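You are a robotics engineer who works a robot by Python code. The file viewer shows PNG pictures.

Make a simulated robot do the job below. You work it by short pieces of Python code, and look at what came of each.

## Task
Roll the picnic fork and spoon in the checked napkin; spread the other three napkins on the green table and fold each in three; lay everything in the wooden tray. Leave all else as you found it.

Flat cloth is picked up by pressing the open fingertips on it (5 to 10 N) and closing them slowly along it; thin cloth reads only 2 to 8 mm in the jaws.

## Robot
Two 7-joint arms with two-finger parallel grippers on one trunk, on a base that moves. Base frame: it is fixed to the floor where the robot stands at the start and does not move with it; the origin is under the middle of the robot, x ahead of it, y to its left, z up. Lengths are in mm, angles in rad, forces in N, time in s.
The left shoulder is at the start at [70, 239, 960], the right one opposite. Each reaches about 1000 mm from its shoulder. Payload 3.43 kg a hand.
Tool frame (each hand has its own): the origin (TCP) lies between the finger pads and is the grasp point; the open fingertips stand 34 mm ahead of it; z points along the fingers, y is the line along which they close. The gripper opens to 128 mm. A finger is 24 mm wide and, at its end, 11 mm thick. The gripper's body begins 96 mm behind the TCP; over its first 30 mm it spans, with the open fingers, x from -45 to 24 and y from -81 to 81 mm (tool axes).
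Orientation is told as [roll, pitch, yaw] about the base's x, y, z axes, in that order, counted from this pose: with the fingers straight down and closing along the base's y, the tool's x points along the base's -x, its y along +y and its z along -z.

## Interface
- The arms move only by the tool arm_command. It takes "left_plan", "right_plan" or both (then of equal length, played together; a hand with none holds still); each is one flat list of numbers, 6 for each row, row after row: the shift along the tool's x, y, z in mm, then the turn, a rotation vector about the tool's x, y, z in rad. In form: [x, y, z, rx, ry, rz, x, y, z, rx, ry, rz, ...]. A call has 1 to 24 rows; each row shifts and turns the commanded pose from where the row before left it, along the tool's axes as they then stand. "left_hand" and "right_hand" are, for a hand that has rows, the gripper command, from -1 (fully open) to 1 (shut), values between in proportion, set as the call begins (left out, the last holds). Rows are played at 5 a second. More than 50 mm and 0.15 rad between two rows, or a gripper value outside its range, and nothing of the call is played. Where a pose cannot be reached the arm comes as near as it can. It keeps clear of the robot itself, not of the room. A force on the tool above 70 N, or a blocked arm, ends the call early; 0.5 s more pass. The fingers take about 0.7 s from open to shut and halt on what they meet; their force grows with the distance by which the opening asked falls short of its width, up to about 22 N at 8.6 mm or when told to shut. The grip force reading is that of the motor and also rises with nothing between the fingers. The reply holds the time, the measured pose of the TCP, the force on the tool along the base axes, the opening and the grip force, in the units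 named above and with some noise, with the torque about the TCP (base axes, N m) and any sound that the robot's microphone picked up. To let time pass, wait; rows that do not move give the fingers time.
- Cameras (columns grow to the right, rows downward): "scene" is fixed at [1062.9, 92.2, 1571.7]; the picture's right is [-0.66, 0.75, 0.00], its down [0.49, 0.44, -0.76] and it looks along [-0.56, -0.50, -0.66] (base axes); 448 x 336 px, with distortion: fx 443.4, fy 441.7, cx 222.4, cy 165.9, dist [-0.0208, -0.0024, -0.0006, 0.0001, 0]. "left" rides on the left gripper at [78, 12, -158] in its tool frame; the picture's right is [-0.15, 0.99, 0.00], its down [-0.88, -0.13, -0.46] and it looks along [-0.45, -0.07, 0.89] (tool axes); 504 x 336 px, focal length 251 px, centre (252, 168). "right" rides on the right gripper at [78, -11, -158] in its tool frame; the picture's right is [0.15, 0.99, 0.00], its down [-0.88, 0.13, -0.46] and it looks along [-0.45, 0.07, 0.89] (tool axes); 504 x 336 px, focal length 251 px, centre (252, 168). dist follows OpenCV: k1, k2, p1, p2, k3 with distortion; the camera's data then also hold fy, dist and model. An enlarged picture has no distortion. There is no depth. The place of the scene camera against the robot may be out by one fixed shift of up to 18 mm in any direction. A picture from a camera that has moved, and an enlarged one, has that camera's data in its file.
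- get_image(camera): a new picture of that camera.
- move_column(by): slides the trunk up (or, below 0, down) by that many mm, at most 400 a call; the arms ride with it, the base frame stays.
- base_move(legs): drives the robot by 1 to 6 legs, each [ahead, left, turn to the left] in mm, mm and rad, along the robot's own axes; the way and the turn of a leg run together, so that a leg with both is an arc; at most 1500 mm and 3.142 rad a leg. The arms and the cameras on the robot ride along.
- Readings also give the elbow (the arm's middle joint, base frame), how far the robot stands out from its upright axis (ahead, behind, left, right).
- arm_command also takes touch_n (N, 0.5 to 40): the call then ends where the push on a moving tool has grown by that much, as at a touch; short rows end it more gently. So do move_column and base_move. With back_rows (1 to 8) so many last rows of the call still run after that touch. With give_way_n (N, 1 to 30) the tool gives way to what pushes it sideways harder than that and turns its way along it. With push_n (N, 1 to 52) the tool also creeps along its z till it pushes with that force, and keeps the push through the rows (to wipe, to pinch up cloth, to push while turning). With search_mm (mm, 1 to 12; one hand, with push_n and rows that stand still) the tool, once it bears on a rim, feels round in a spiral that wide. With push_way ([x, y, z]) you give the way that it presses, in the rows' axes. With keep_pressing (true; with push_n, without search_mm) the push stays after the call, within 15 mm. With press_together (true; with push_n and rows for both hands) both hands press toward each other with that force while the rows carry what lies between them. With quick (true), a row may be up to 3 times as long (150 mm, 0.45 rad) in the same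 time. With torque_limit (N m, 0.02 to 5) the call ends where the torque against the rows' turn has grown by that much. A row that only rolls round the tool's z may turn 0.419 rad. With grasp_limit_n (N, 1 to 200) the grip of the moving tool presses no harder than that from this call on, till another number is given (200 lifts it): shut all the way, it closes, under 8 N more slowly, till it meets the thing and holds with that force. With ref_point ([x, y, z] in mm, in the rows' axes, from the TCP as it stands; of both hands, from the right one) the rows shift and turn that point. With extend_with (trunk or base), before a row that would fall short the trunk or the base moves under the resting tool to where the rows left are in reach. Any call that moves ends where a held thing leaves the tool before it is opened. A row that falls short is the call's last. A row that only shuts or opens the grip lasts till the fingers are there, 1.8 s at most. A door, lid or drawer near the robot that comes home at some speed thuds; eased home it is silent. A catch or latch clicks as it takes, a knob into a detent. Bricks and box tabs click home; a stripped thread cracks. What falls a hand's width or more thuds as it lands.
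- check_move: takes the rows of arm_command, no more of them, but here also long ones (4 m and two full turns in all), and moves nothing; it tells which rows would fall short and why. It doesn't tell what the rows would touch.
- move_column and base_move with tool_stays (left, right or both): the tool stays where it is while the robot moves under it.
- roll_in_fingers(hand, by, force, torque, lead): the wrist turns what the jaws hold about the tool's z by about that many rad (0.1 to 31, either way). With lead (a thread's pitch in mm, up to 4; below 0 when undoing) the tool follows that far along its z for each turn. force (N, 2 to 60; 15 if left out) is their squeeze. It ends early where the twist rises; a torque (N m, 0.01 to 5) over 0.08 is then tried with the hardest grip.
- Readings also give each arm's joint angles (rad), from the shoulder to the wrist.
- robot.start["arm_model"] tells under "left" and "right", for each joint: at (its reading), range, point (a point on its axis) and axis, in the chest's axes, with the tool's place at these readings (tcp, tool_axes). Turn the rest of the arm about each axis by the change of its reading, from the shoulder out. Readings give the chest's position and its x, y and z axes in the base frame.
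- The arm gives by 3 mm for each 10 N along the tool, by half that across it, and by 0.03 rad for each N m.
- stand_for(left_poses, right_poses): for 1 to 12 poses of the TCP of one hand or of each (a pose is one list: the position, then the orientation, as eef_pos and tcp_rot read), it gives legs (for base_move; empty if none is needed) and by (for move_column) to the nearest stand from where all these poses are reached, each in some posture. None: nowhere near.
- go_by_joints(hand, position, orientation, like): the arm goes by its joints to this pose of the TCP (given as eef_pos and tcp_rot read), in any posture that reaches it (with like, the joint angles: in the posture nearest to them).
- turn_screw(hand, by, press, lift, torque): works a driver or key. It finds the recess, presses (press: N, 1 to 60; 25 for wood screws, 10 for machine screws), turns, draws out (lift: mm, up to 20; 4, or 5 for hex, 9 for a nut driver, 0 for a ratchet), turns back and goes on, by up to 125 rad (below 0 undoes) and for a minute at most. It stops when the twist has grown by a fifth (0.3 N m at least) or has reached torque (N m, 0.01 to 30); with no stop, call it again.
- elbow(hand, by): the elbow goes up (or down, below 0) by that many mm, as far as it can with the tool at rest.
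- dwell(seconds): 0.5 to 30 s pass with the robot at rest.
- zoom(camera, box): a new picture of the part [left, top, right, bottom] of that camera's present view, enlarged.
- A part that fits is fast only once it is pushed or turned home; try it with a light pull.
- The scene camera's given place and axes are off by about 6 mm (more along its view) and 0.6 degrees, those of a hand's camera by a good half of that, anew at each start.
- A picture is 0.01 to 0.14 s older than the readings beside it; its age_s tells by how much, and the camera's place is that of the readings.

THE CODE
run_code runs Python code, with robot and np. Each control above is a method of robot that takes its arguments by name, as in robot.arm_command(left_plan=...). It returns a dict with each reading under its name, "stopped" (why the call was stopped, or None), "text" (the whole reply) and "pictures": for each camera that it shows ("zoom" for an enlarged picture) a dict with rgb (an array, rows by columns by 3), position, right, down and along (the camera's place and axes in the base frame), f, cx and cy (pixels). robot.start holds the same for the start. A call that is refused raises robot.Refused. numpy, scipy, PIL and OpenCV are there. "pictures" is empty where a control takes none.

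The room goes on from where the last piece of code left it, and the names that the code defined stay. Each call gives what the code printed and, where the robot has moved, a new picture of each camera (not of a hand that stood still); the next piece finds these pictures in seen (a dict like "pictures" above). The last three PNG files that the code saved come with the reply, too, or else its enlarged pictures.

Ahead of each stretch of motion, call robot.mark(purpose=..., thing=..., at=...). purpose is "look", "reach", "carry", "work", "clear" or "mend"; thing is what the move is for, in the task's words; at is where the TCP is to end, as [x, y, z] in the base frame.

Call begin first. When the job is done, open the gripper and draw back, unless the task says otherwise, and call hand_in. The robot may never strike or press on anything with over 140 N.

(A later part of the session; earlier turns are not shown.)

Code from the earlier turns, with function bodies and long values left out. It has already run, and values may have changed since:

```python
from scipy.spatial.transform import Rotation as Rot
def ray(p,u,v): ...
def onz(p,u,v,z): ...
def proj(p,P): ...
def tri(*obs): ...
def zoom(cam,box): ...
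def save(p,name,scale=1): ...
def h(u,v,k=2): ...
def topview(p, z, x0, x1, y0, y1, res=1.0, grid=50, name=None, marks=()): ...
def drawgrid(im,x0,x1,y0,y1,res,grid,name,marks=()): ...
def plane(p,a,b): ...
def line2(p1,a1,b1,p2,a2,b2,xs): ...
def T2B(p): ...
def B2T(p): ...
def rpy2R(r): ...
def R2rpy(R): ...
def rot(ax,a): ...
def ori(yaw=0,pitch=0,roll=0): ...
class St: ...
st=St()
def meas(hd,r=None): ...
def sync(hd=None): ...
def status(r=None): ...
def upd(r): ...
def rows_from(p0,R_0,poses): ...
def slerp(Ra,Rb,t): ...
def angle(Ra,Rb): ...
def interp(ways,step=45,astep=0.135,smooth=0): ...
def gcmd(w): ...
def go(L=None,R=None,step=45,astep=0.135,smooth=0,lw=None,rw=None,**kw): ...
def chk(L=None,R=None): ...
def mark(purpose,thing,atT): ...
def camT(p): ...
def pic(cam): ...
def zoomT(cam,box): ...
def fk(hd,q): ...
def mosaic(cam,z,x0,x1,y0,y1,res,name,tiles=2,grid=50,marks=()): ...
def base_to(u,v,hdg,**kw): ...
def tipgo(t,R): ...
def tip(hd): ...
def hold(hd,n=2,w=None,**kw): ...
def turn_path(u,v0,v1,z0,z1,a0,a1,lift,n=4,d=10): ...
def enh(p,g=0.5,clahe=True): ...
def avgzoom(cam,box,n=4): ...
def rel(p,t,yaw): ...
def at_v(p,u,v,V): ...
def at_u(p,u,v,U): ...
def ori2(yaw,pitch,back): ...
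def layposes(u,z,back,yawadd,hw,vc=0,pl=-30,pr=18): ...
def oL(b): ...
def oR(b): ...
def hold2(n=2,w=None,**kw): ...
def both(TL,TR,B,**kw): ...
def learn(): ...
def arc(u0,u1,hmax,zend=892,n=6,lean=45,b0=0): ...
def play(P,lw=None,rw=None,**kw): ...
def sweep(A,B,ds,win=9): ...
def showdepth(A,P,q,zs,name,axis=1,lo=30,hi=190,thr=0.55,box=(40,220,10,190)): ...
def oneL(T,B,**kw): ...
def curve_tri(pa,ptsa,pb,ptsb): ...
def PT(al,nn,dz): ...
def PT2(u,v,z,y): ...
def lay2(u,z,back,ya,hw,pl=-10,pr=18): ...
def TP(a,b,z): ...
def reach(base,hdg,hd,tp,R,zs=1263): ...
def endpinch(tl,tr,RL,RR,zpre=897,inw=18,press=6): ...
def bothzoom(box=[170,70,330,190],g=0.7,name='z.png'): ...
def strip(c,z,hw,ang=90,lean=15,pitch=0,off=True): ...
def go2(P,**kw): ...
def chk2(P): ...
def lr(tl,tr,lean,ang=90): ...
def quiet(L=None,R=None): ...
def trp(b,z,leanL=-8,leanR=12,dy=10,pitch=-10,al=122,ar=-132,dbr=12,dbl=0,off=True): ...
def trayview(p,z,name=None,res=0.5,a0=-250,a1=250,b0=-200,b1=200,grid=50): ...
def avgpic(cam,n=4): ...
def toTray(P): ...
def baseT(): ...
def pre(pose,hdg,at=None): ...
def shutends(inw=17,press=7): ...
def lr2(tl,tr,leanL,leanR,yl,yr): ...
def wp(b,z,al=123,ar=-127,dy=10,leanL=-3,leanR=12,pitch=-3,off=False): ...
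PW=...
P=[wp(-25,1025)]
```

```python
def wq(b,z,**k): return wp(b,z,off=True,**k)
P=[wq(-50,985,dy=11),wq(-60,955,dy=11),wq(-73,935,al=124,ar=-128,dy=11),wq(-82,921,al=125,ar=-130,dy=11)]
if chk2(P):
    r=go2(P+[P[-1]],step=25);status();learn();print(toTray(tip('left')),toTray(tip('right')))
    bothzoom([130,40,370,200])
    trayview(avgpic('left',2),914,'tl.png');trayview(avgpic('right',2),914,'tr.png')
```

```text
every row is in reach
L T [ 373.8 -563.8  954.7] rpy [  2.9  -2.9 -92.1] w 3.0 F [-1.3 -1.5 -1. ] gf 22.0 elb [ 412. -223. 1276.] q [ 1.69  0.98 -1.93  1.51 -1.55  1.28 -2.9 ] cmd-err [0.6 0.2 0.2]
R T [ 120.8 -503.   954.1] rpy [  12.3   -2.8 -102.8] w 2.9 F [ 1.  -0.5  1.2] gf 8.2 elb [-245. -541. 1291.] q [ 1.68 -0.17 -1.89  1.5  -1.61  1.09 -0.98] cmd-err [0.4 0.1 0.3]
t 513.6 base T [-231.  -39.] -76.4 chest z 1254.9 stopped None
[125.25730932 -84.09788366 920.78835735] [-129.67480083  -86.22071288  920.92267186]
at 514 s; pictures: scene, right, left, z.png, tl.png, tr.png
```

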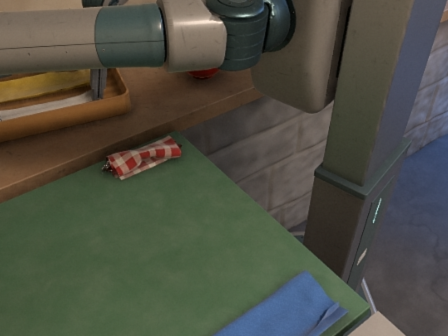

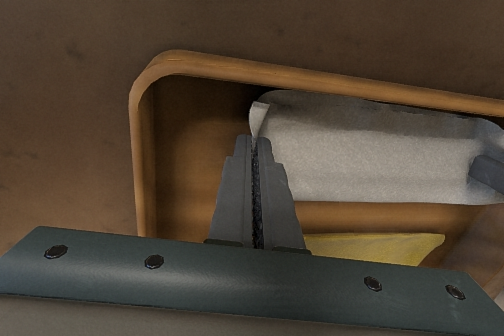

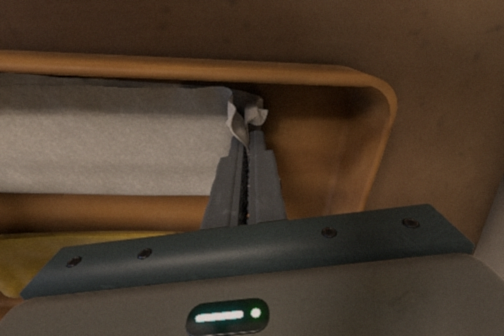

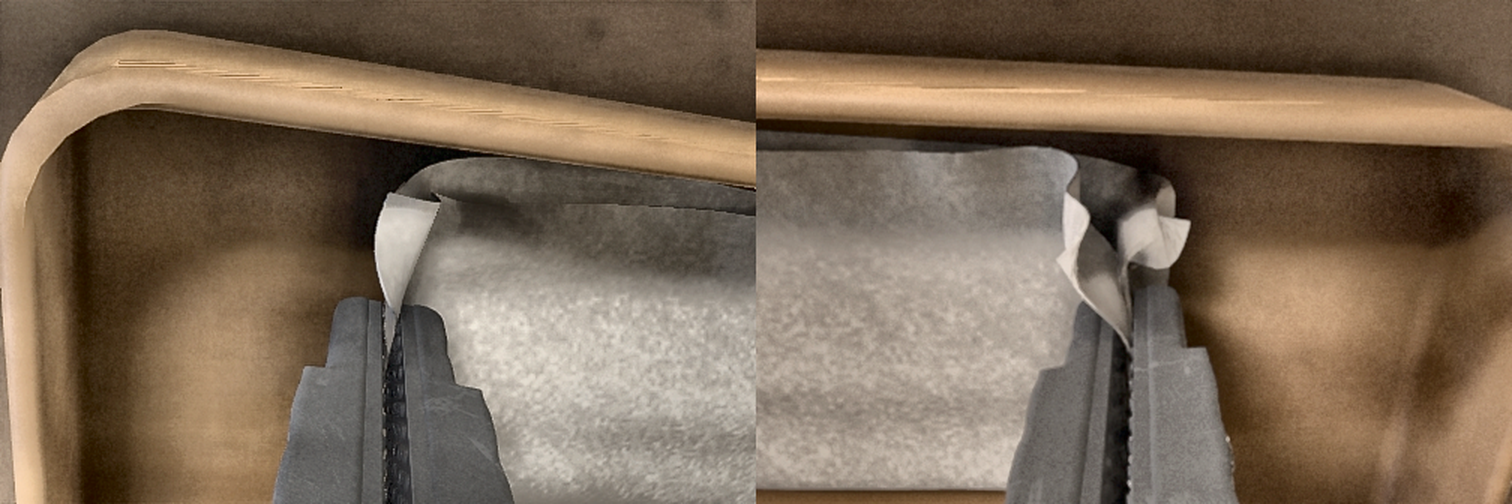

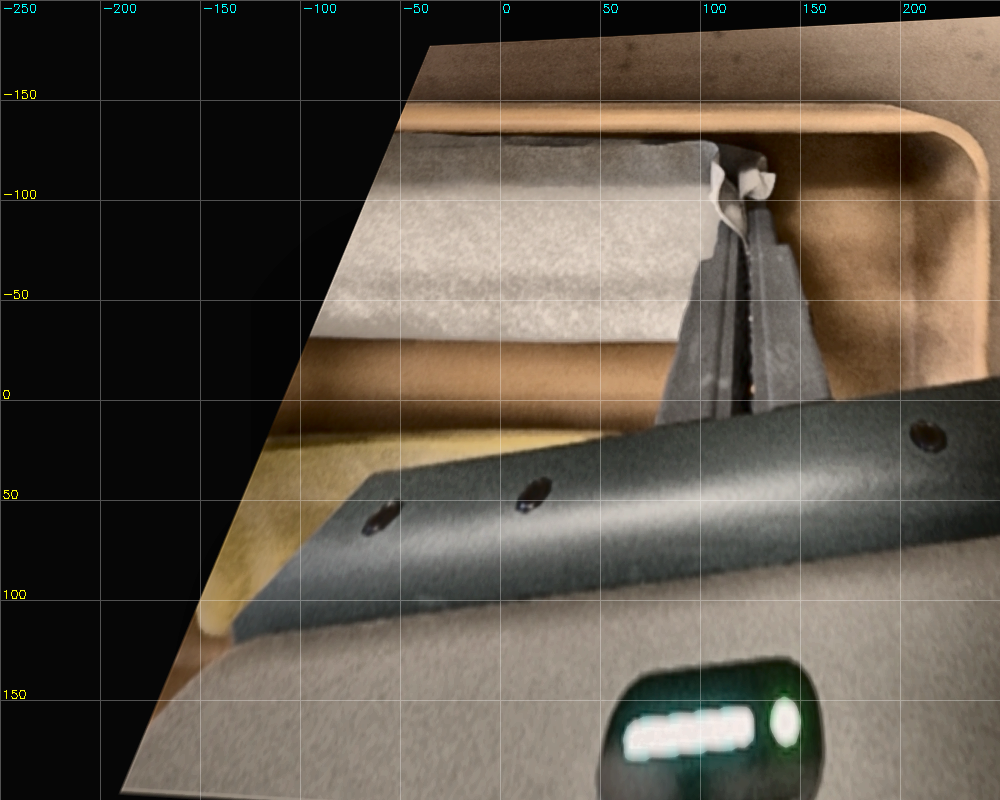

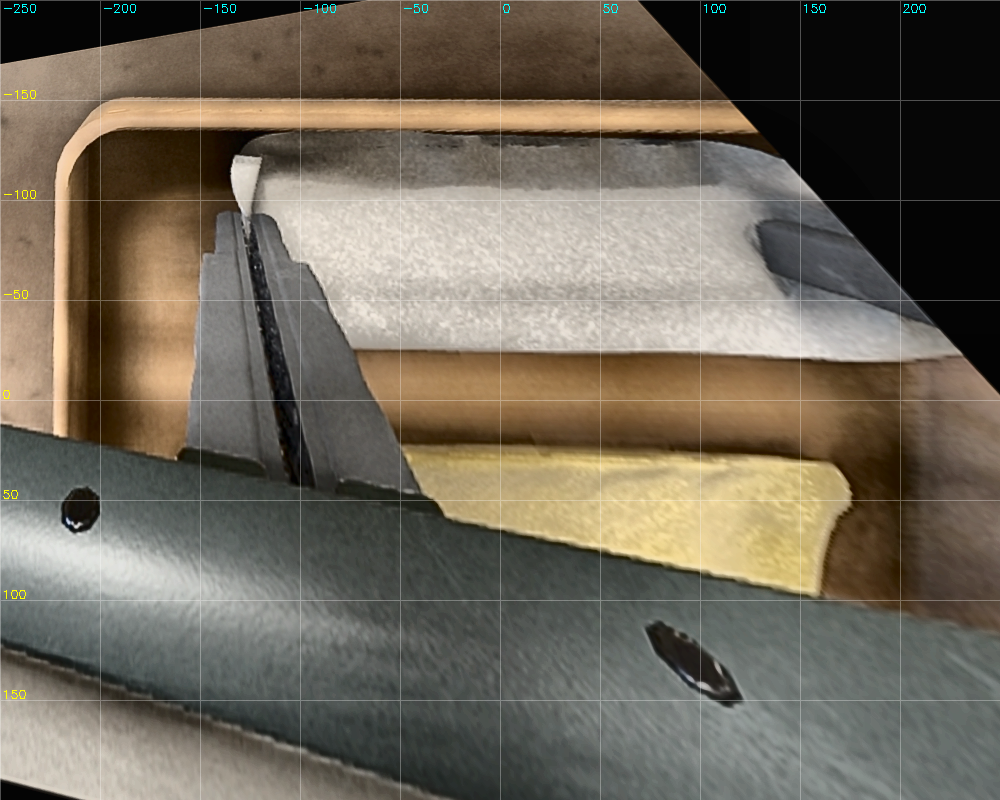

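```python
mark('clear','white napkin',TP(135,-60,1050))
P=[wq(-82,919,al=126,ar=-131,dy=11),wq(-82,917,al=130,ar=-135,dy=12),wq(-82,917,al=143,ar=-148,dy=15,leanR=11),wq(-82,918,al=160,ar=-165,dy=18,leanR=8),wq(-78,960,al=158,ar=-163,dy=19,leanR=8),wq(-60,1015,al=130,ar=-170,dy=20,leanR=8)]
if chk2(P):
    r=go2(P,step=40,lw=22,rw=22,grasp_limit_n=200);status();learn()
    trayview(avgpic('left'),914,'tl.png');trayview(avgpic('right'),914,'tr.png')
    save(enh(avgzoom('right',[180,20,504,236],3),0.7),'z.png',2)
```

```text
every row is in reach
L T [ 373.5 -586.9 1048.9] rpy [  2.7  -2.9 -83.1] w 22.0 F [-0.1 -0.9 -0.8] gf 0.0 elb [ 401. -238. 1316.] q [ 1.82  0.93 -1.9   1.43 -1.47  1.44 -2.78] cmd-err [0.3 0.4 0.2]
R T [  78.9 -516.1 1049.1] rpy [   8.2   -3.1 -102.8] w 21.8 F [0.4 0.2 0.5] gf 0.0 elb [-282. -548. 1352.] q [ 1.82 -0.08 -1.78  1.57 -1.44  1.24 -1.05] cmd-err [ 0.5  0.2 -0.2]
t 516.3 base T [-231.  -39.] -76.4 chest z 1255.1 stopped None
at 516 s; pictures: scene, right, left, tl.png, tr.png, z.png
```

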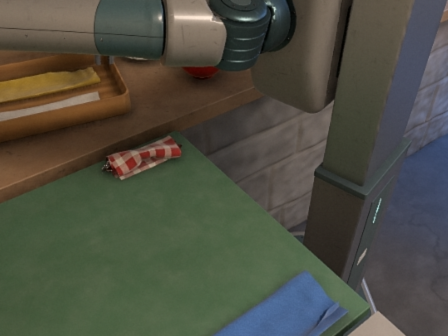

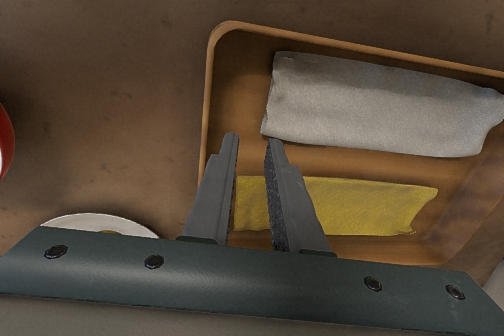

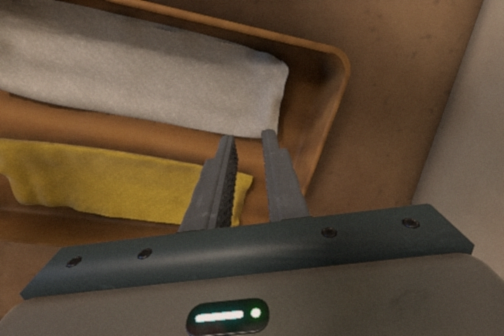

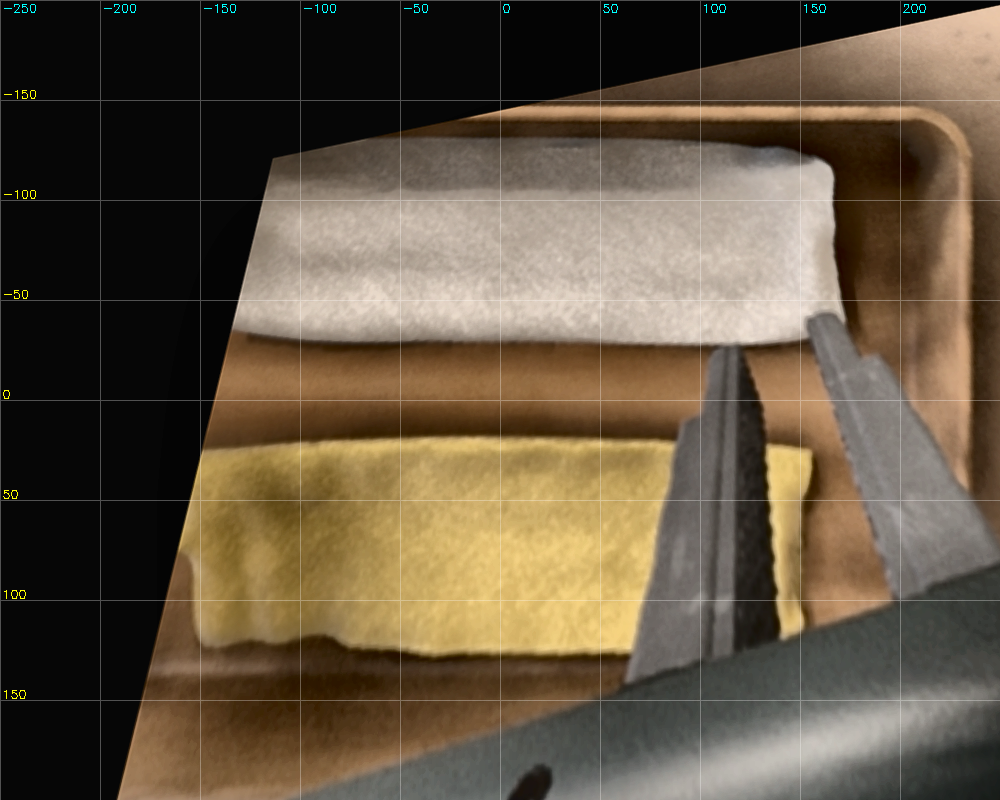

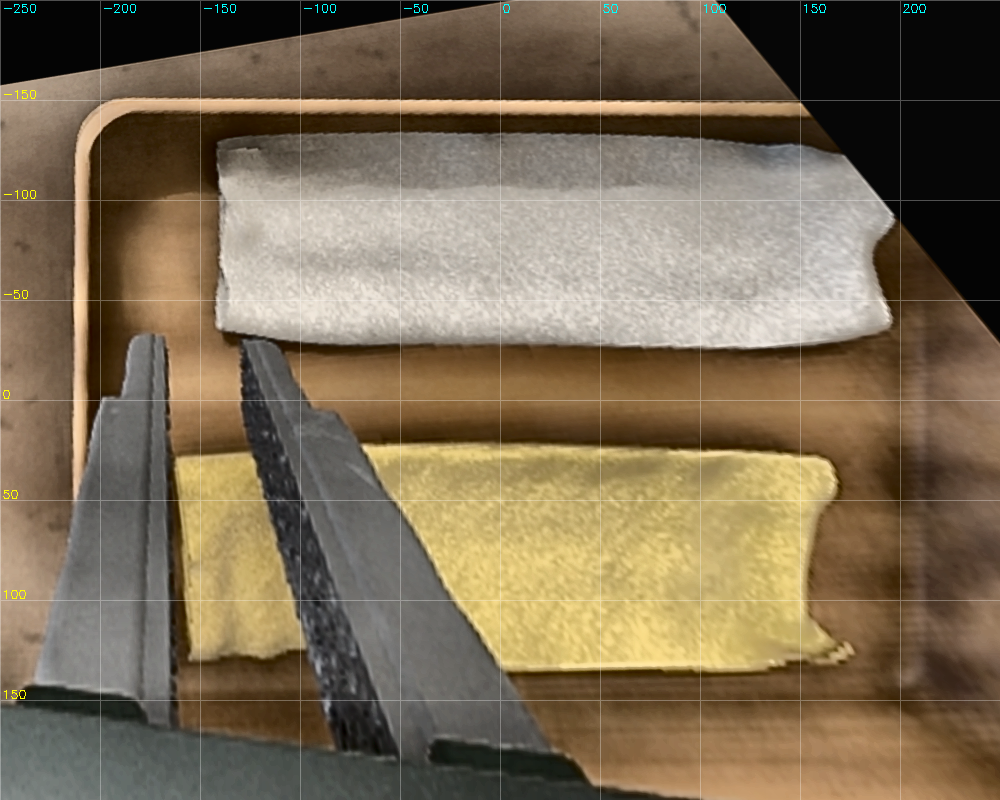

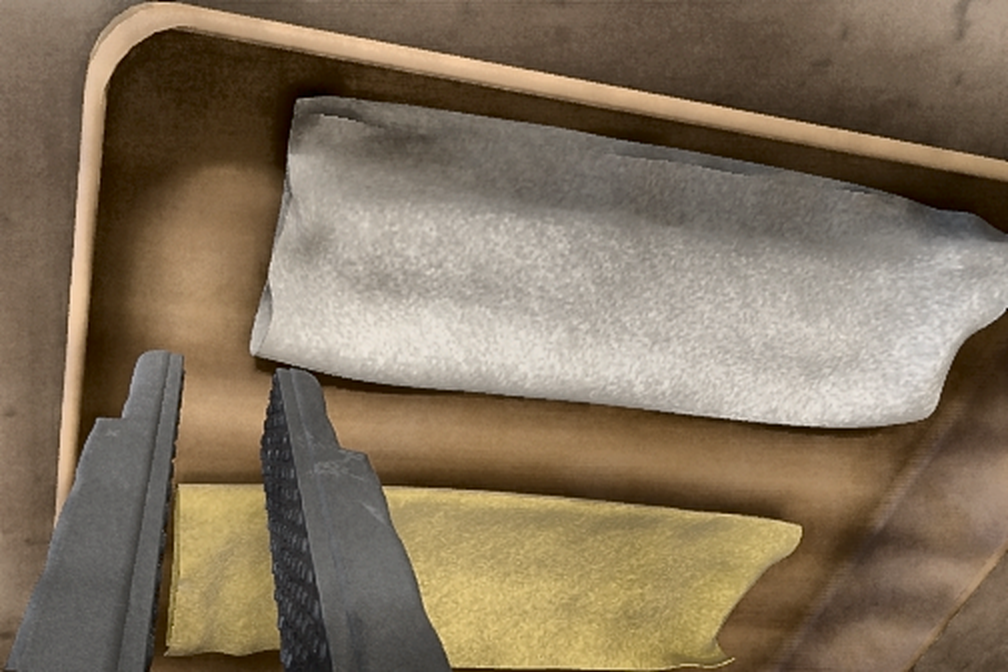

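```python
RLb=ori(90,0,-2.4);RRb=ori(90,0,2.4)
for hdg in (10,15,20,25,30,35):
    L=[pre(tipgo([55,250,z],RLb),hdg,(-230,-39)) for z in (1015,880)]+[pre(tipgo([80,250,960],ori(90,0,-10)),hdg,(-230,-39))]
    R=[pre(tipgo([350,250,z],RRb),hdg,(-230,-39)) for z in (1015,880)]+[pre(tipgo([335,250,960],ori(90,0,13)),hdg,(-230,-39))]
    print(hdg,quiet(L=L),quiet(R=R),quiet(L=L,R=R))
mosaic('scene',884,0,400,160,340,0.4,'m.png',tiles=2);
```

```text
10 r1 joint 4  69.0/0.262 r1 joint 7  11.0/0.262 r1 joint 4  68.0/0.244
15 r1 joint 4  50.0/0.175 r1 joint 7  11.0/0.192 r1 joint 4  50.0/0.175
20 r1 the arm  93.0/0.314 r1 joint 7  12.0/0.122 r1 joint 4  24.0/0.07
25 r1 the arm  132.0/0.384 r1 joint 7  9.0/0.07 r3 joint 4  10.0/0.017
30 r1 the arm  183.0/0.471 r1 joint 7  4.0/0.035 r1 joint 7  4.0/0.035
35 r1 the arm  221.0/0.506 r3 joint 7  75.0/0.175 r3 joint 7  75.0/0.175
at 516 s; pictures: scene, m.png
```

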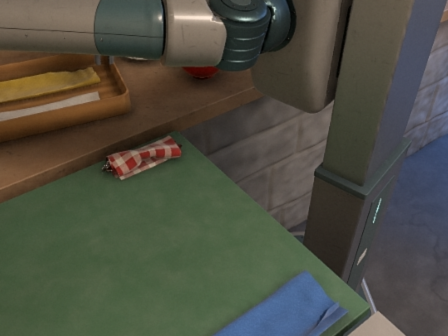

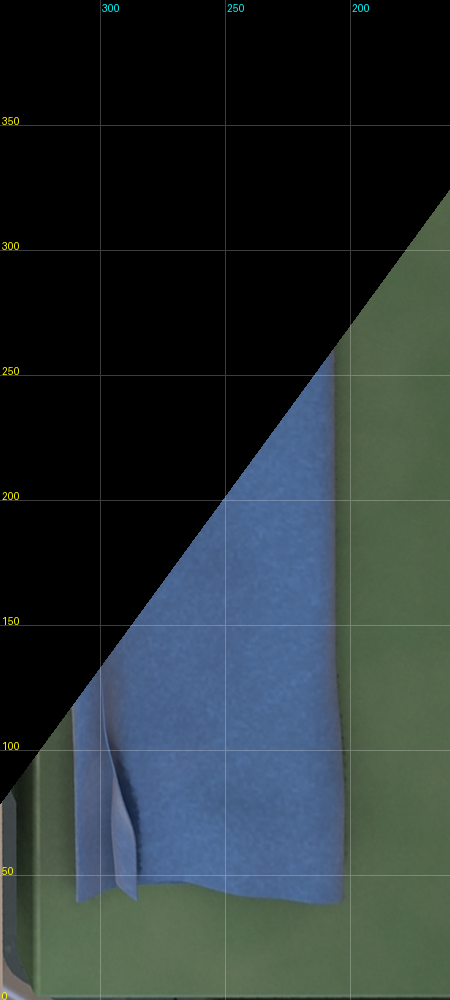

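```python
def flip(R): return R@Rot.from_euler('z',np.pi).as_matrix()
RRb=flip(ori(90,0,2.4))
for hdg in (20,25,30,35):
    at=(-235,-39)
    L=[pre(tipgo([60,250,z],RLb),hdg,at) for z in (1015,880)]+[pre(tipgo([85,250,960],ori(90,0,-8)),hdg,at),pre(tipgo([100,220,1050],ori(90,0,-3)),hdg,at)]
    R=[pre(tipgo([350,250,z],RRb),hdg,at) for z in (1015,880)]+[pre(tipgo([335,250,960],flip(ori(90,0,13))),hdg,at),pre(tipgo([350,220,1050],flip(ori(90,0,13))),hdg,at)]
    print(hdg,quiet(L=L,R=R))
```

```text
20 r1 joint 4  9.0/0.017
25 ok
30 ok
35 ok
at 516 s; pictures: scene
```

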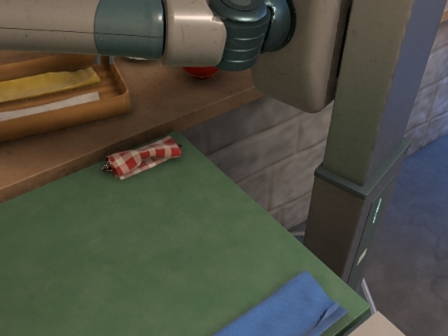

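```python
HD=28;at=(-235,-39)
mark('reach','blue napkin',[60,255,960])
WL=[pre(tipgo([65,250,1015],RLb),HD,at)];WR=[pre(tipgo([345,250,1015],RRb),HD,at)];print(WL[0][0],WR[0][0])
if 'every row' in chk(L=WL,R=WR)['text']:
    r=go(L=WL,R=WR,lw=44,rw=44,grasp_limit_n=200);status()
    c,_=baseT()
    for k in ('left','right'): print(k,'radius tcp',np.linalg.norm(meas(k)[0][:2]-c),'elbow',np.linalg.norm(B2T(st.last[k+'_elbow'])[:2]-c),B2T(st.last[k+'_elbow'])[2])
    print(st.last['stands out'])
```

```text
[ -25.02504038 -399.74677093 1048.97017622] [ -95.26726314 -673.7335654  1048.97017622]
every row is in reach
L T [ -26.1 -400.6 1048.5] rpy [ -2.5   0.  -14.4] w 43.9 F [-0.8 -0.6 -1.1] gf 0.1 elb [ 301. -353. 1367.] q [ 1.89  0.56 -1.82  2.42 -1.5   1.31 -0.24] cmd-err [1.1 0.8 0.5]
R T [ -97.  -674.9 1048.8] rpy [ -2.4  -0.1 165.5] w 43.8 F [0.2 0.1 1.2] gf 0.1 elb [-415. -578. 1360.] q [ 1.85  0.24 -1.93  1.44 -1.22  1.32  0.02] cmd-err [1.7 1.2 0.2]
t 520.0 base T [-231.  -39.] -76.4 chest z 1254.5 stopped None
left radius tcp 415.7000962232268 elbow 618.264061708264 1367.0
right radius tcp 650.1099676208635 elbow 569.7368252096752 1360.0
[720.0, 300.0, 520.0, 390.0]
at 520 s; pictures: scene, right, left
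```

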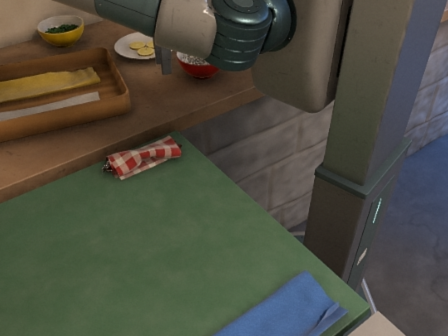

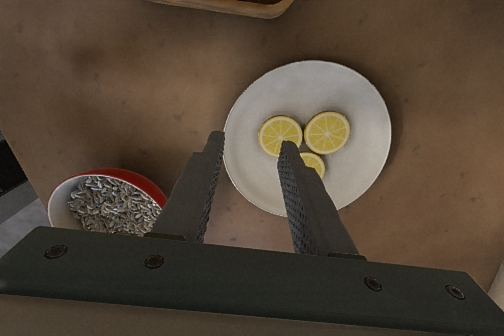

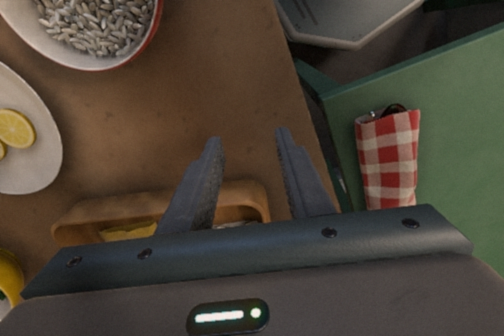

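```python
r=base_to(at[0],at[1],HD);status()
mosaic('left',884,-20,180,160,350,0.22,'ml.png',tiles=1,grid=20)
mosaic('right',884,240,440,160,350,0.22,'mr.png',tiles=1,grid=20);
```

```text
L T [  67.7  250.1 1048.4] rpy [-2.5  0.  90.2] w 43.9 F [ 0.6 -0.4 -1.5] gf 0.0 elb [ -60.  555. 1367.] q [ 1.89  0.56 -1.82  2.42 -1.5   1.31 -0.24] cmd-err [0. 0. 0.]
R T [ 350.8  250.1 1048.4] rpy [ -2.3   0.1 -90. ] w 43.8 F [0.  0.  0.5] gf 0.0 elb [ 337.  -84. 1360.] q [ 1.85  0.24 -1.93  1.44 -1.22  1.32  0.03] cmd-err [0. 0. 0.]
t 524.7 base T [-233.  -36.] 28.2 chest z 1254.5 stopped None
at 525 s; pictures: scene, right, left, ml.png, mr.png
```

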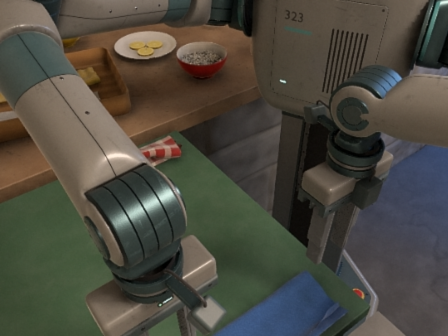

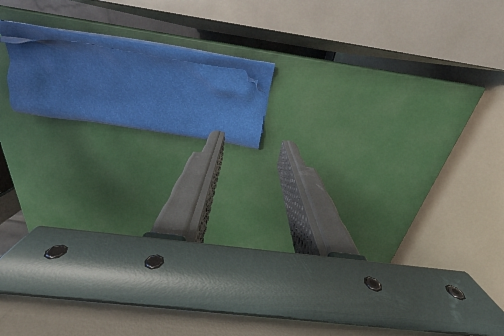

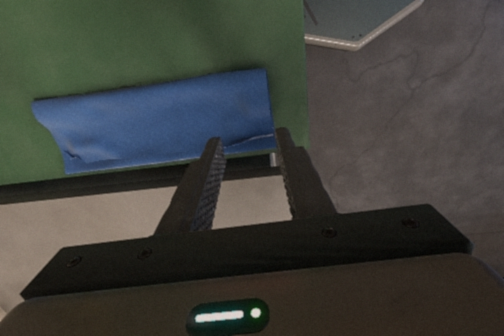

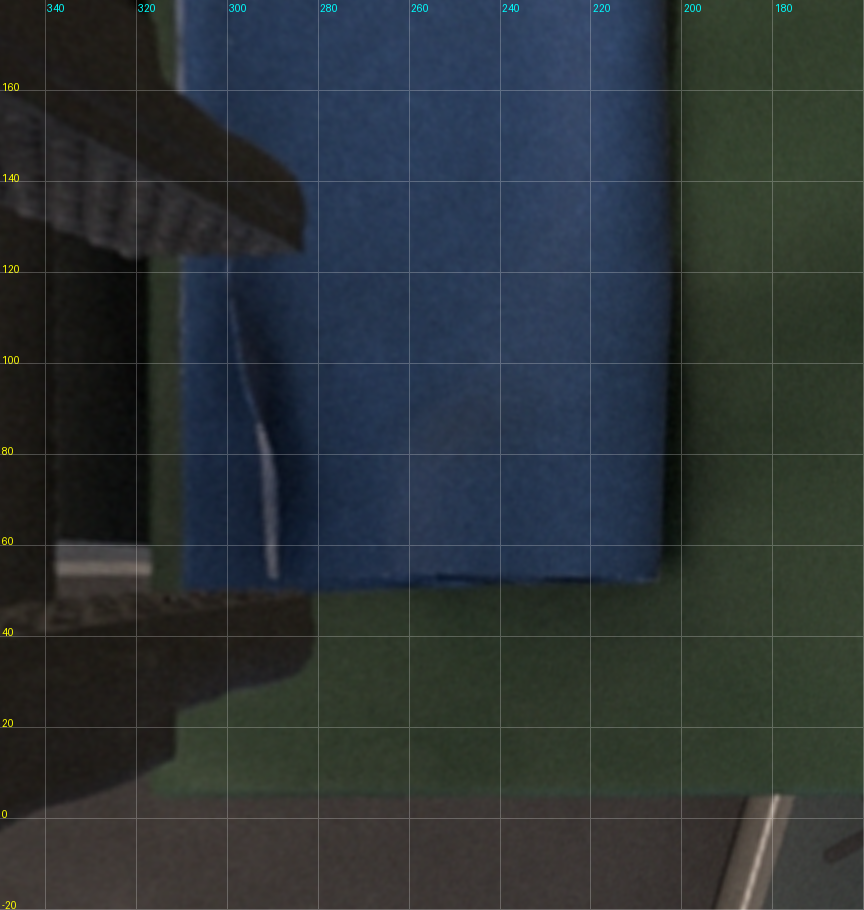

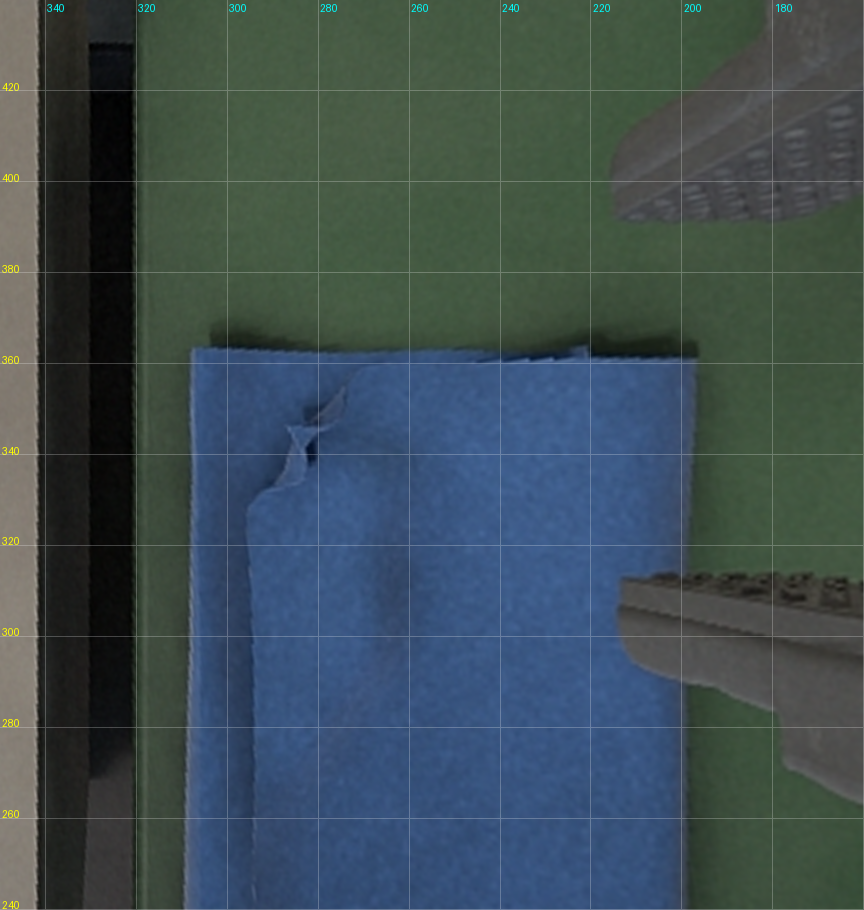

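```python
tl=np.array([62,257.]);tr=np.array([349,253.])
L=[tipgo(np.r_[tl,920],RLb)];R=[tipgo(np.r_[tr,920],RRb)]
mark('reach','blue napkin',[62,257,915])
if 'every row' in chk(L=L+[tipgo(np.r_[tl,880],RLb)],R=R+[tipgo(np.r_[tr,880],RRb)])['text']:
    r=go(L=L+L,R=R+R);learn();print(st.off)
    r=go(L=[tipgo(np.r_[tl,z]+st.off['left'],RLb) for z in (897,882.5)],R=[tipgo(np.r_[tr,z]+st.off['right'],RRb) for z in (897,882.5)],step=35)
    r=hold2(5,push_n=8);status()
    bothzoom()
```

```text
every row is in reach
{'left': array([ 0.55824896, -0.6009748 , -0.02982378]), 'right': array([ 0.6474331 , -0.74706419, -0.02982378])}
L T [ 60.8 256.5 915.2] rpy [-2.2 -0.1 90.1] w 43.9 F [1.1 1.1 8.4] gf 0.0 elb [ -42.  561. 1262.] q [ 1.62  0.55 -2.    2.39 -1.88  1.26 -0.17] cmd-err [0. 0. 0.]
R T [349.9 253.4 915. ] rpy [ -2.1   0.2 -90. ] w 43.6 F [-0.5 -1.6  9.2] gf 0.0 elb [ 343.  -63. 1279.] q [ 1.66  0.2  -2.01  1.4  -1.36  1.17  0.05] cmd-err [0. 0. 0.]
t 529.1 base T [-233.  -36.] 28.1 chest z 1254.8 stopped None
at 529 s; pictures: scene, right, left, z.png
```

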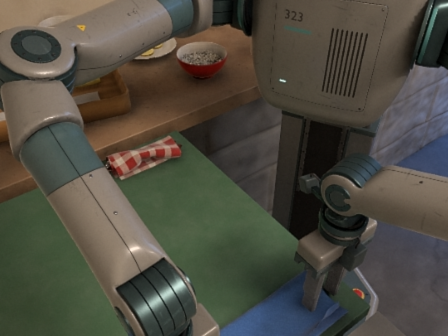

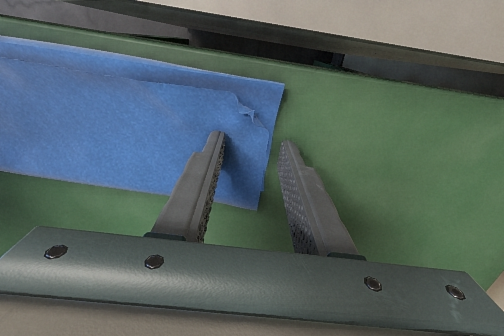

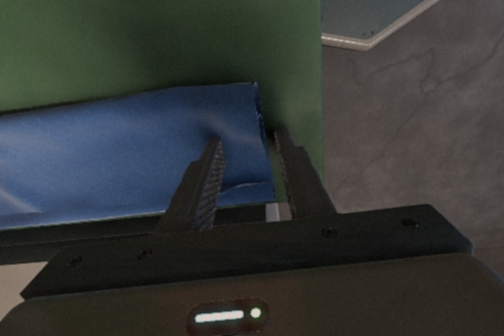

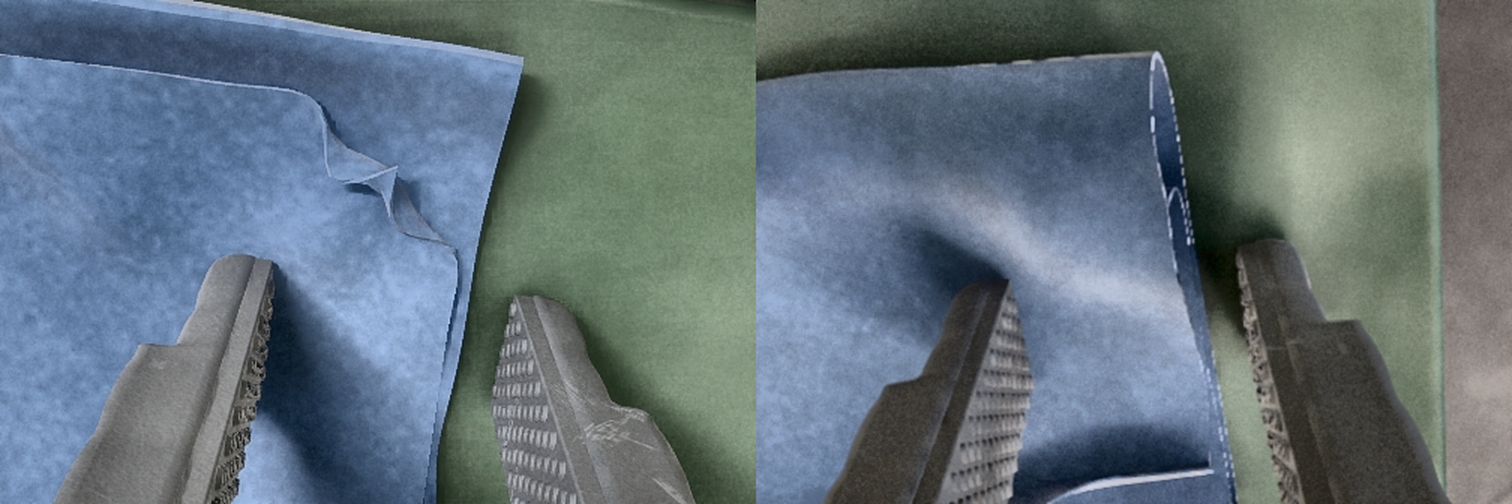

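```python
def shutends(inw=17,press=7):
    pl,Rl=st.cmd['left'];pr,Rr=st.cmd['right']
    e=(pl-pr)*[1,1,0];e/=np.linalg.norm(e);fr=[.2,.45,.7,.9,1,1,1,1]
    r=go(L=[(pl-e*inw*f,Rl) for f in fr],R=[(pr+e*inw*f,Rr) for f in fr],lw=0,rw=0,push_n=press,grasp_limit_n=20);status()
    print(tip('left'),tip('right'),np.linalg.norm(tip('left')-tip('right')))
mark('work','blue napkin',[79,257,915])
shutends()
bothzoom([150,50,350,200],name='z0.png')
def bl(tl,tr,leanL,leanR): return tipgo(np.array(tl)+st.off['left'],ori(90,0,-leanL)),tipgo(np.array(tr)+st.off['right'],flip(ori(90,0,leanR)))
a,b=tip('left'),tip('right')
if min(st.last['left_width'],st.last['right_width'])>2.5:
    mark('carry','blue napkin',[85,245,1000])
    P=[bl(a+[0,0,1],b+[0,0,1],2.5,2.5),bl(a+[-1,0,19],b+[1,0,19],5,8),bl(a+[2,-3,50],b+[6,-3,50],6,12),bl(a+[8,-10,90],b+[12,-10,90],6,13)]
    if chk2(P):
        r=go2(P+[P[-1]],step=22,astep=0.08);status();print(np.linalg.norm(tip('left')-tip('right')))
        bothzoom([130,50,370,210])
        save(enh(avgzoom('scene',[170,200,350,335],3),0.7),'hs.png',2)
```

```text
L T [ 77.1 256.  915.6] rpy [-2.3  0.1 90.1] w 9.9 F [-2.  -0.4  6.1] gf 21.8 elb [ -37.  558. 1263.] q [ 1.63  0.53 -1.99  2.35 -1.86  1.25 -0.21] cmd-err [0. 0. 0.]
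R T [334.5 253.6 916. ] rpy [ -2.1   0.2 -90.1] w 8.5 F [ 2.  -0.6  6.3] gf 6.9 elb [ 343.  -63. 1282.] q [ 1.67  0.2  -2.01  1.44 -1.37  1.16  0.1 ] cmd-err [0. 0. 0.]
t 530.9 base T [-233.  -36.] 28.1 chest z 1254.7 stopped None
[ 78.50626767 255.91909466 881.62726432] [333.20245496 253.74468967 882.02354216] 254.70577710444536
every row is in reach
L T [  84.7  245.6 1002.9] rpy [-5.8 -0.2 89.8] w 7.3 F [ 0.9  0.1 -1.5] gf 22.2 elb [ -42.  553. 1329.] q [ 1.79  0.53 -1.87  2.42 -1.7   1.29 -0.18] cmd-err [-1.2 -0.3  2.5]
R T [ 353.   243.5 1002.5] rpy [-13.2  -0.4 -90. ] w 2.1 F [ 0.4 -0.4  0.1] gf 22.0 elb [ 349.  -85. 1305.] q [ 1.71  0.25 -1.88  1.31 -1.13  1.37 -0.12] cmd-err [ 0.5 -0.5  2.6]
t 533.0 base T [-233.  -36.] 28.1 chest z 1254.4 stopped None
257.1457626431914
at 533 s; pictures: scene, right, left, z0.png, z.png, hs.png
```

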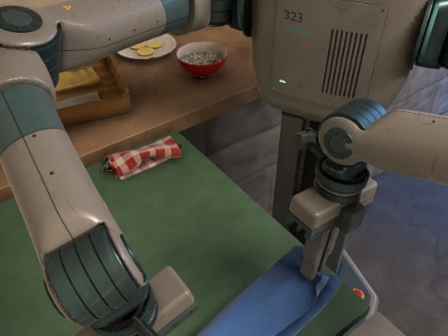

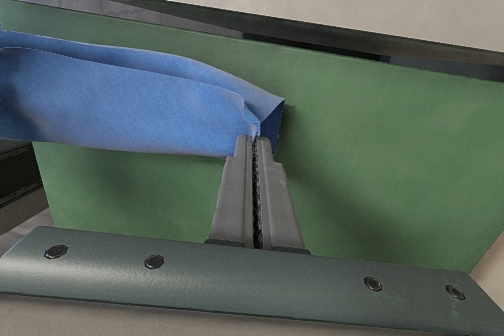

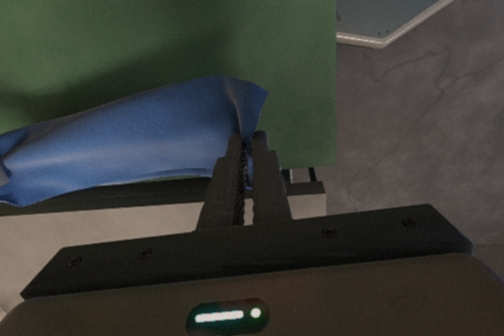

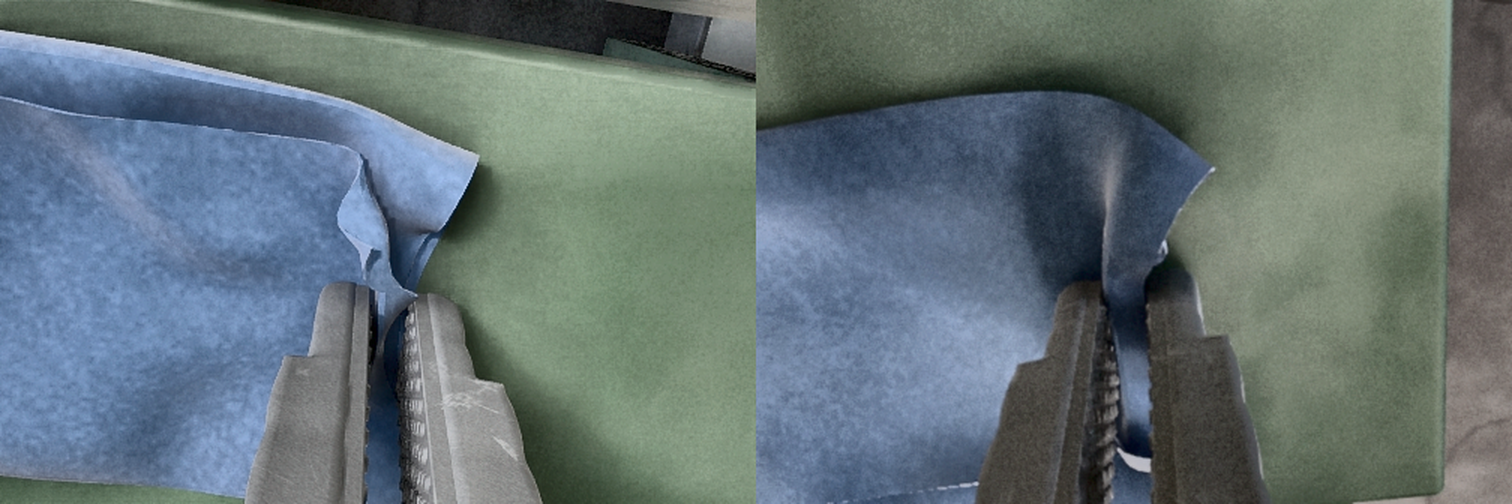

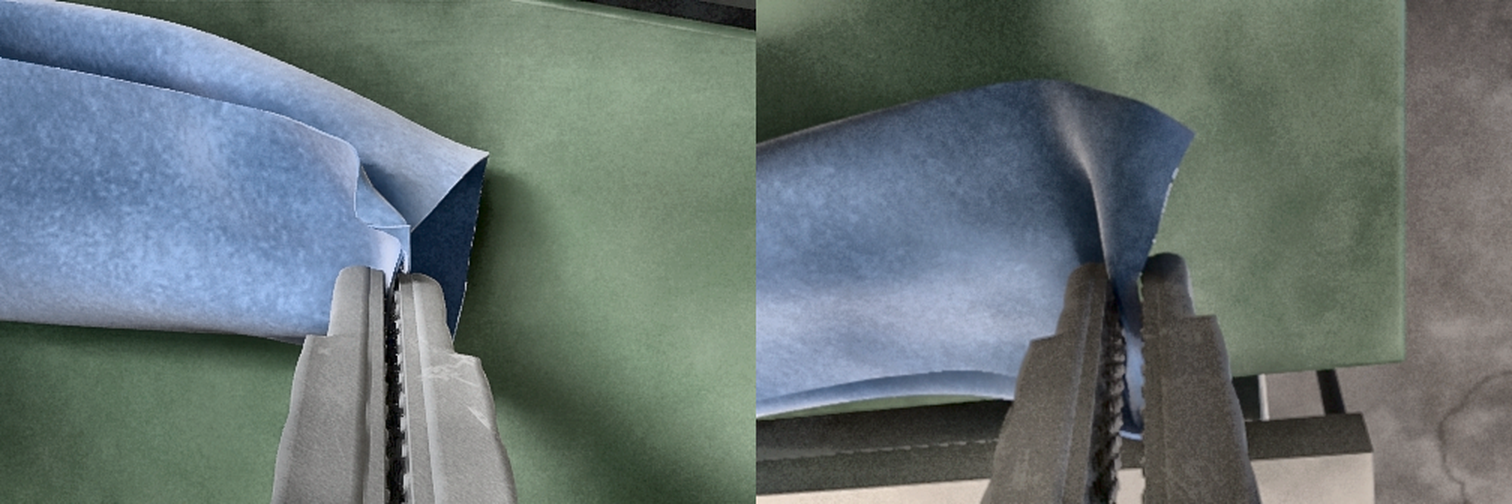

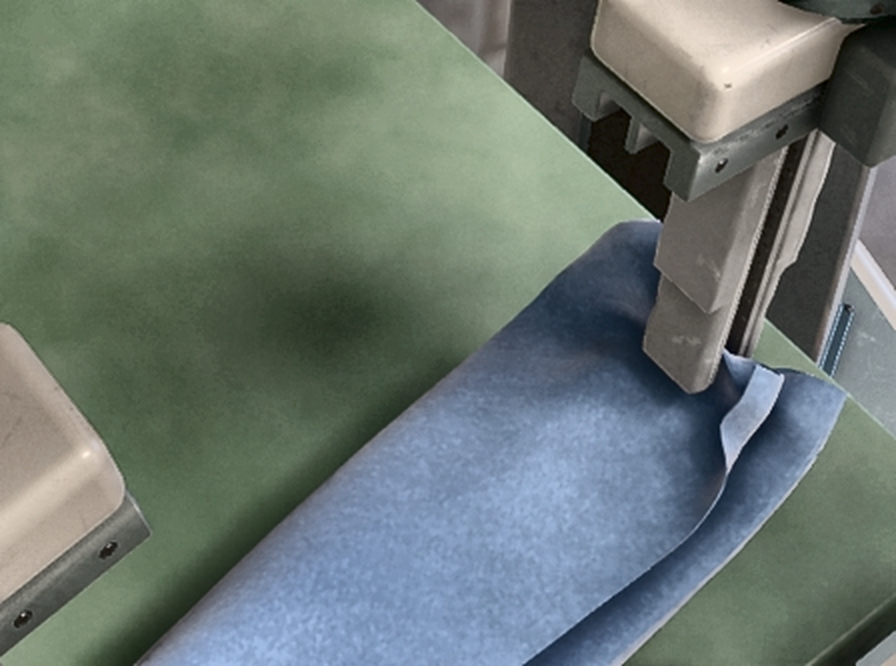

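```python
learn()
mark('mend','blue napkin',[349,250,950])
P=[bl(a+[2,-5,50],b+[6,-5,50],6,12),bl(a+[-1,-4,22],b+[2,-4,22],5,10),bl(a+[-1,-4,8],b+[2,-4,8],5,10)]
r=go2(P,step=24,astep=0.08)
o=st.off['right']
W=[tipgo(np.array(t)+o,flip(ori(90+y,0,l))) for t,l,y in [([336,250,889],10,0),([339,250,888],10,0),([350,250,888],9,0),([366,250,891],7,0),([362,250,915],4,-8),([349,251,920],2.4,-15)]]
if 'every row' in chk(R=W)['text']:
    r=go(R=W[:5],rw=22,grasp_limit_n=200);r=go(R=W[5:]*2,rw=46);status();learn()
    mosaic('right',884,260,420,170,330,0.2,'mr.png',tiles=1,grid=10)
    save(enh(avgzoom('left',[190,70,310,190],4),0.55),'z.png',2)
```

```text
every row is in reach
L T [ 74.  252.1 924. ] rpy [-5.   0.  89.8] w 7.3 F [ 0.8 -0.4  0.4] gf 21.7 elb [ -38.  558. 1268.] q [ 1.64  0.54 -1.99  2.4  -1.92  1.26 -0.15] cmd-err [-0.6 -0.5  2. ]
R T [349.5 249.8 954.3] rpy [  -2.4   -0.1 -104.8] w 46.1 F [ 0.5 -0.6  1. ] gf 0.0 elb [ 344.  -73. 1309.] q [ 1.73  0.22 -2.01  1.44 -1.31  1.19  0.31] cmd-err [1.4 0.3 2.3]
t 537.2 base T [-233.  -36.] 28.1 chest z 1255.3 stopped None
at 537 s; pictures: scene, right, left, mr.png, z.png
```

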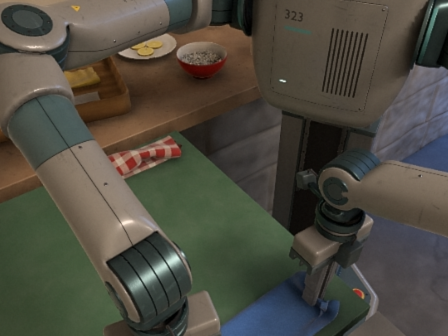

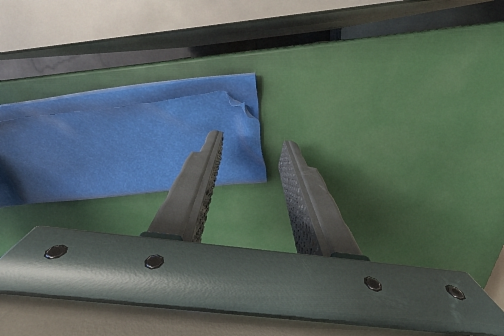

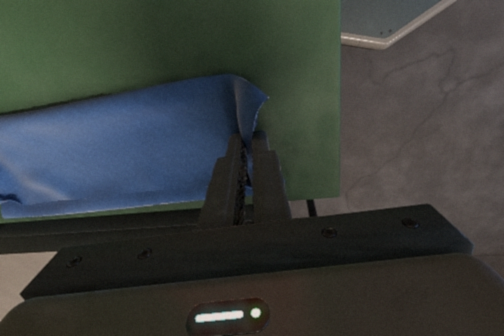

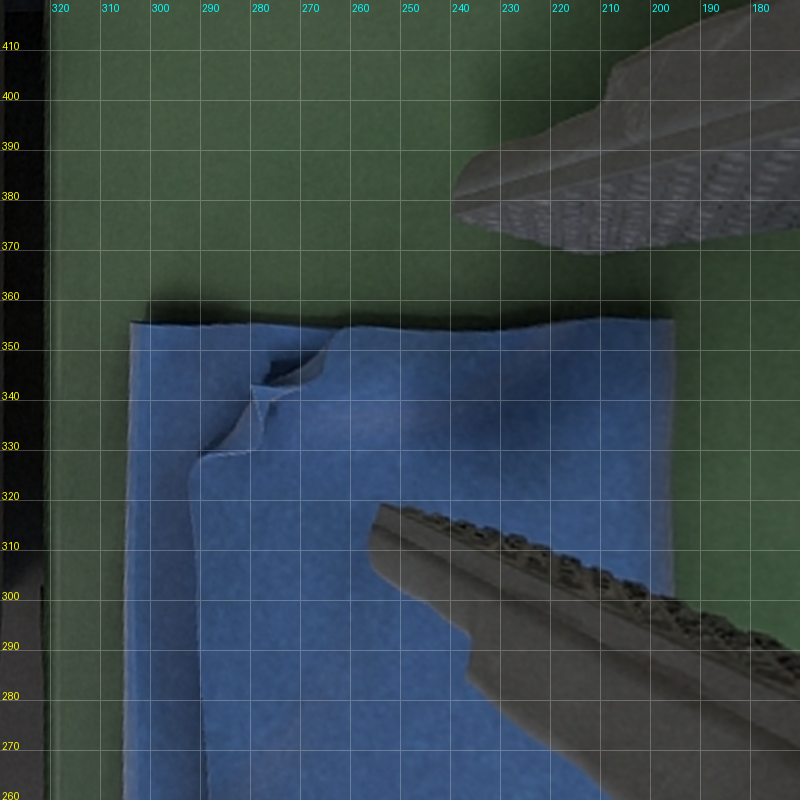

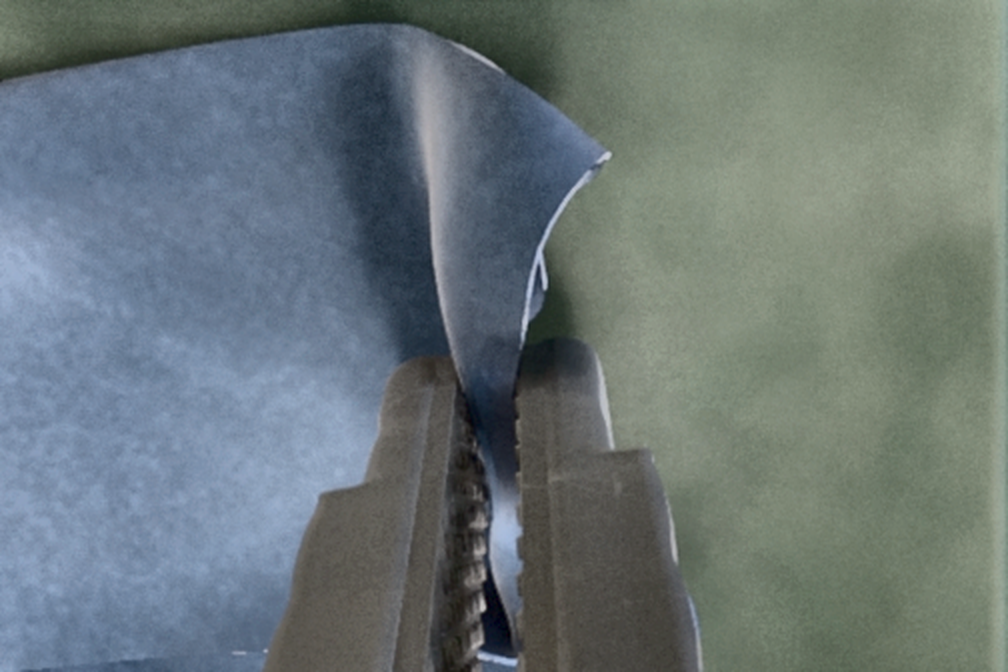

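```python
o=st.off['right'];Rr=flip(ori(75,0,2.3))
r=go(R=[tipgo(np.array([342.5,252,z])+o,Rr) for z in (897,882.5)],step=35)
r=hold('right',4,push_n=8);status()
pr,Rr=st.cmd['right'];e=-Rr[:,1]*[1,1,0];print(e)
if e[0]>0: e=-e
r=go(R=[(pr+e*15*f,Rr) for f in (.2,.45,.7,.9,1,1,1,1,1,1,1)],rw=0,push_n=7,grasp_limit_n=20);status()
print(tip('left'),tip('right'))
save(enh(avgzoom('right',[170,70,330,190],3),0.7),'z.png',2)
```

```text
L T [ 73.9 252.  924. ] rpy [-5.   0.  89.8] w 7.4 F [ 0.7 -0.   0.1] gf 22.1 elb [ -38.  558. 1268.] q [ 1.64  0.54 -1.99  2.4  -1.92  1.26 -0.15] cmd-err [-0.6 -0.4  2. ]
R T [344.  251.8 915.1] rpy [  -2.2    0.  -104.8] w 46.1 F [0.5 0.  7.7] gf 0.1 elb [ 343.  -65. 1284.] q [ 1.67  0.2  -2.03  1.43 -1.36  1.14  0.33] cmd-err [0. 0. 0.]
t 539.0 base T [-233.  -36.] 28.1 chest z 1255.4 stopped None
[-0.96613442  0.25522732  0.        ]
L T [ 74.2 251.9 923.9] rpy [-5.   0.  89.8] w 7.4 F [ 1.1  0.  -0.8] gf 21.9 elb [ -38.  558. 1268.] q [ 1.64  0.54 -1.99  2.4  -1.92  1.26 -0.15] cmd-err [-0.8 -0.3  2.1]
R T [330.6 255.5 916.5] rpy [  -2.6   -0.2 -104.9] w 2.9 F [ 2.  -1.   7.3] gf 22.5 elb [ 342.  -61. 1286.] q [ 1.68  0.19 -2.02  1.45 -1.36  1.14  0.36] cmd-err [0. 0. 0.]
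t 541.4 base T [-233.  -36.] 28.1 chest z 1255.4 stopped None
[ 77.10506014 251.8464689  890.02859186] [329.06201019 255.8228402  882.53457204]
at 541 s; pictures: scene, right, z.png
```

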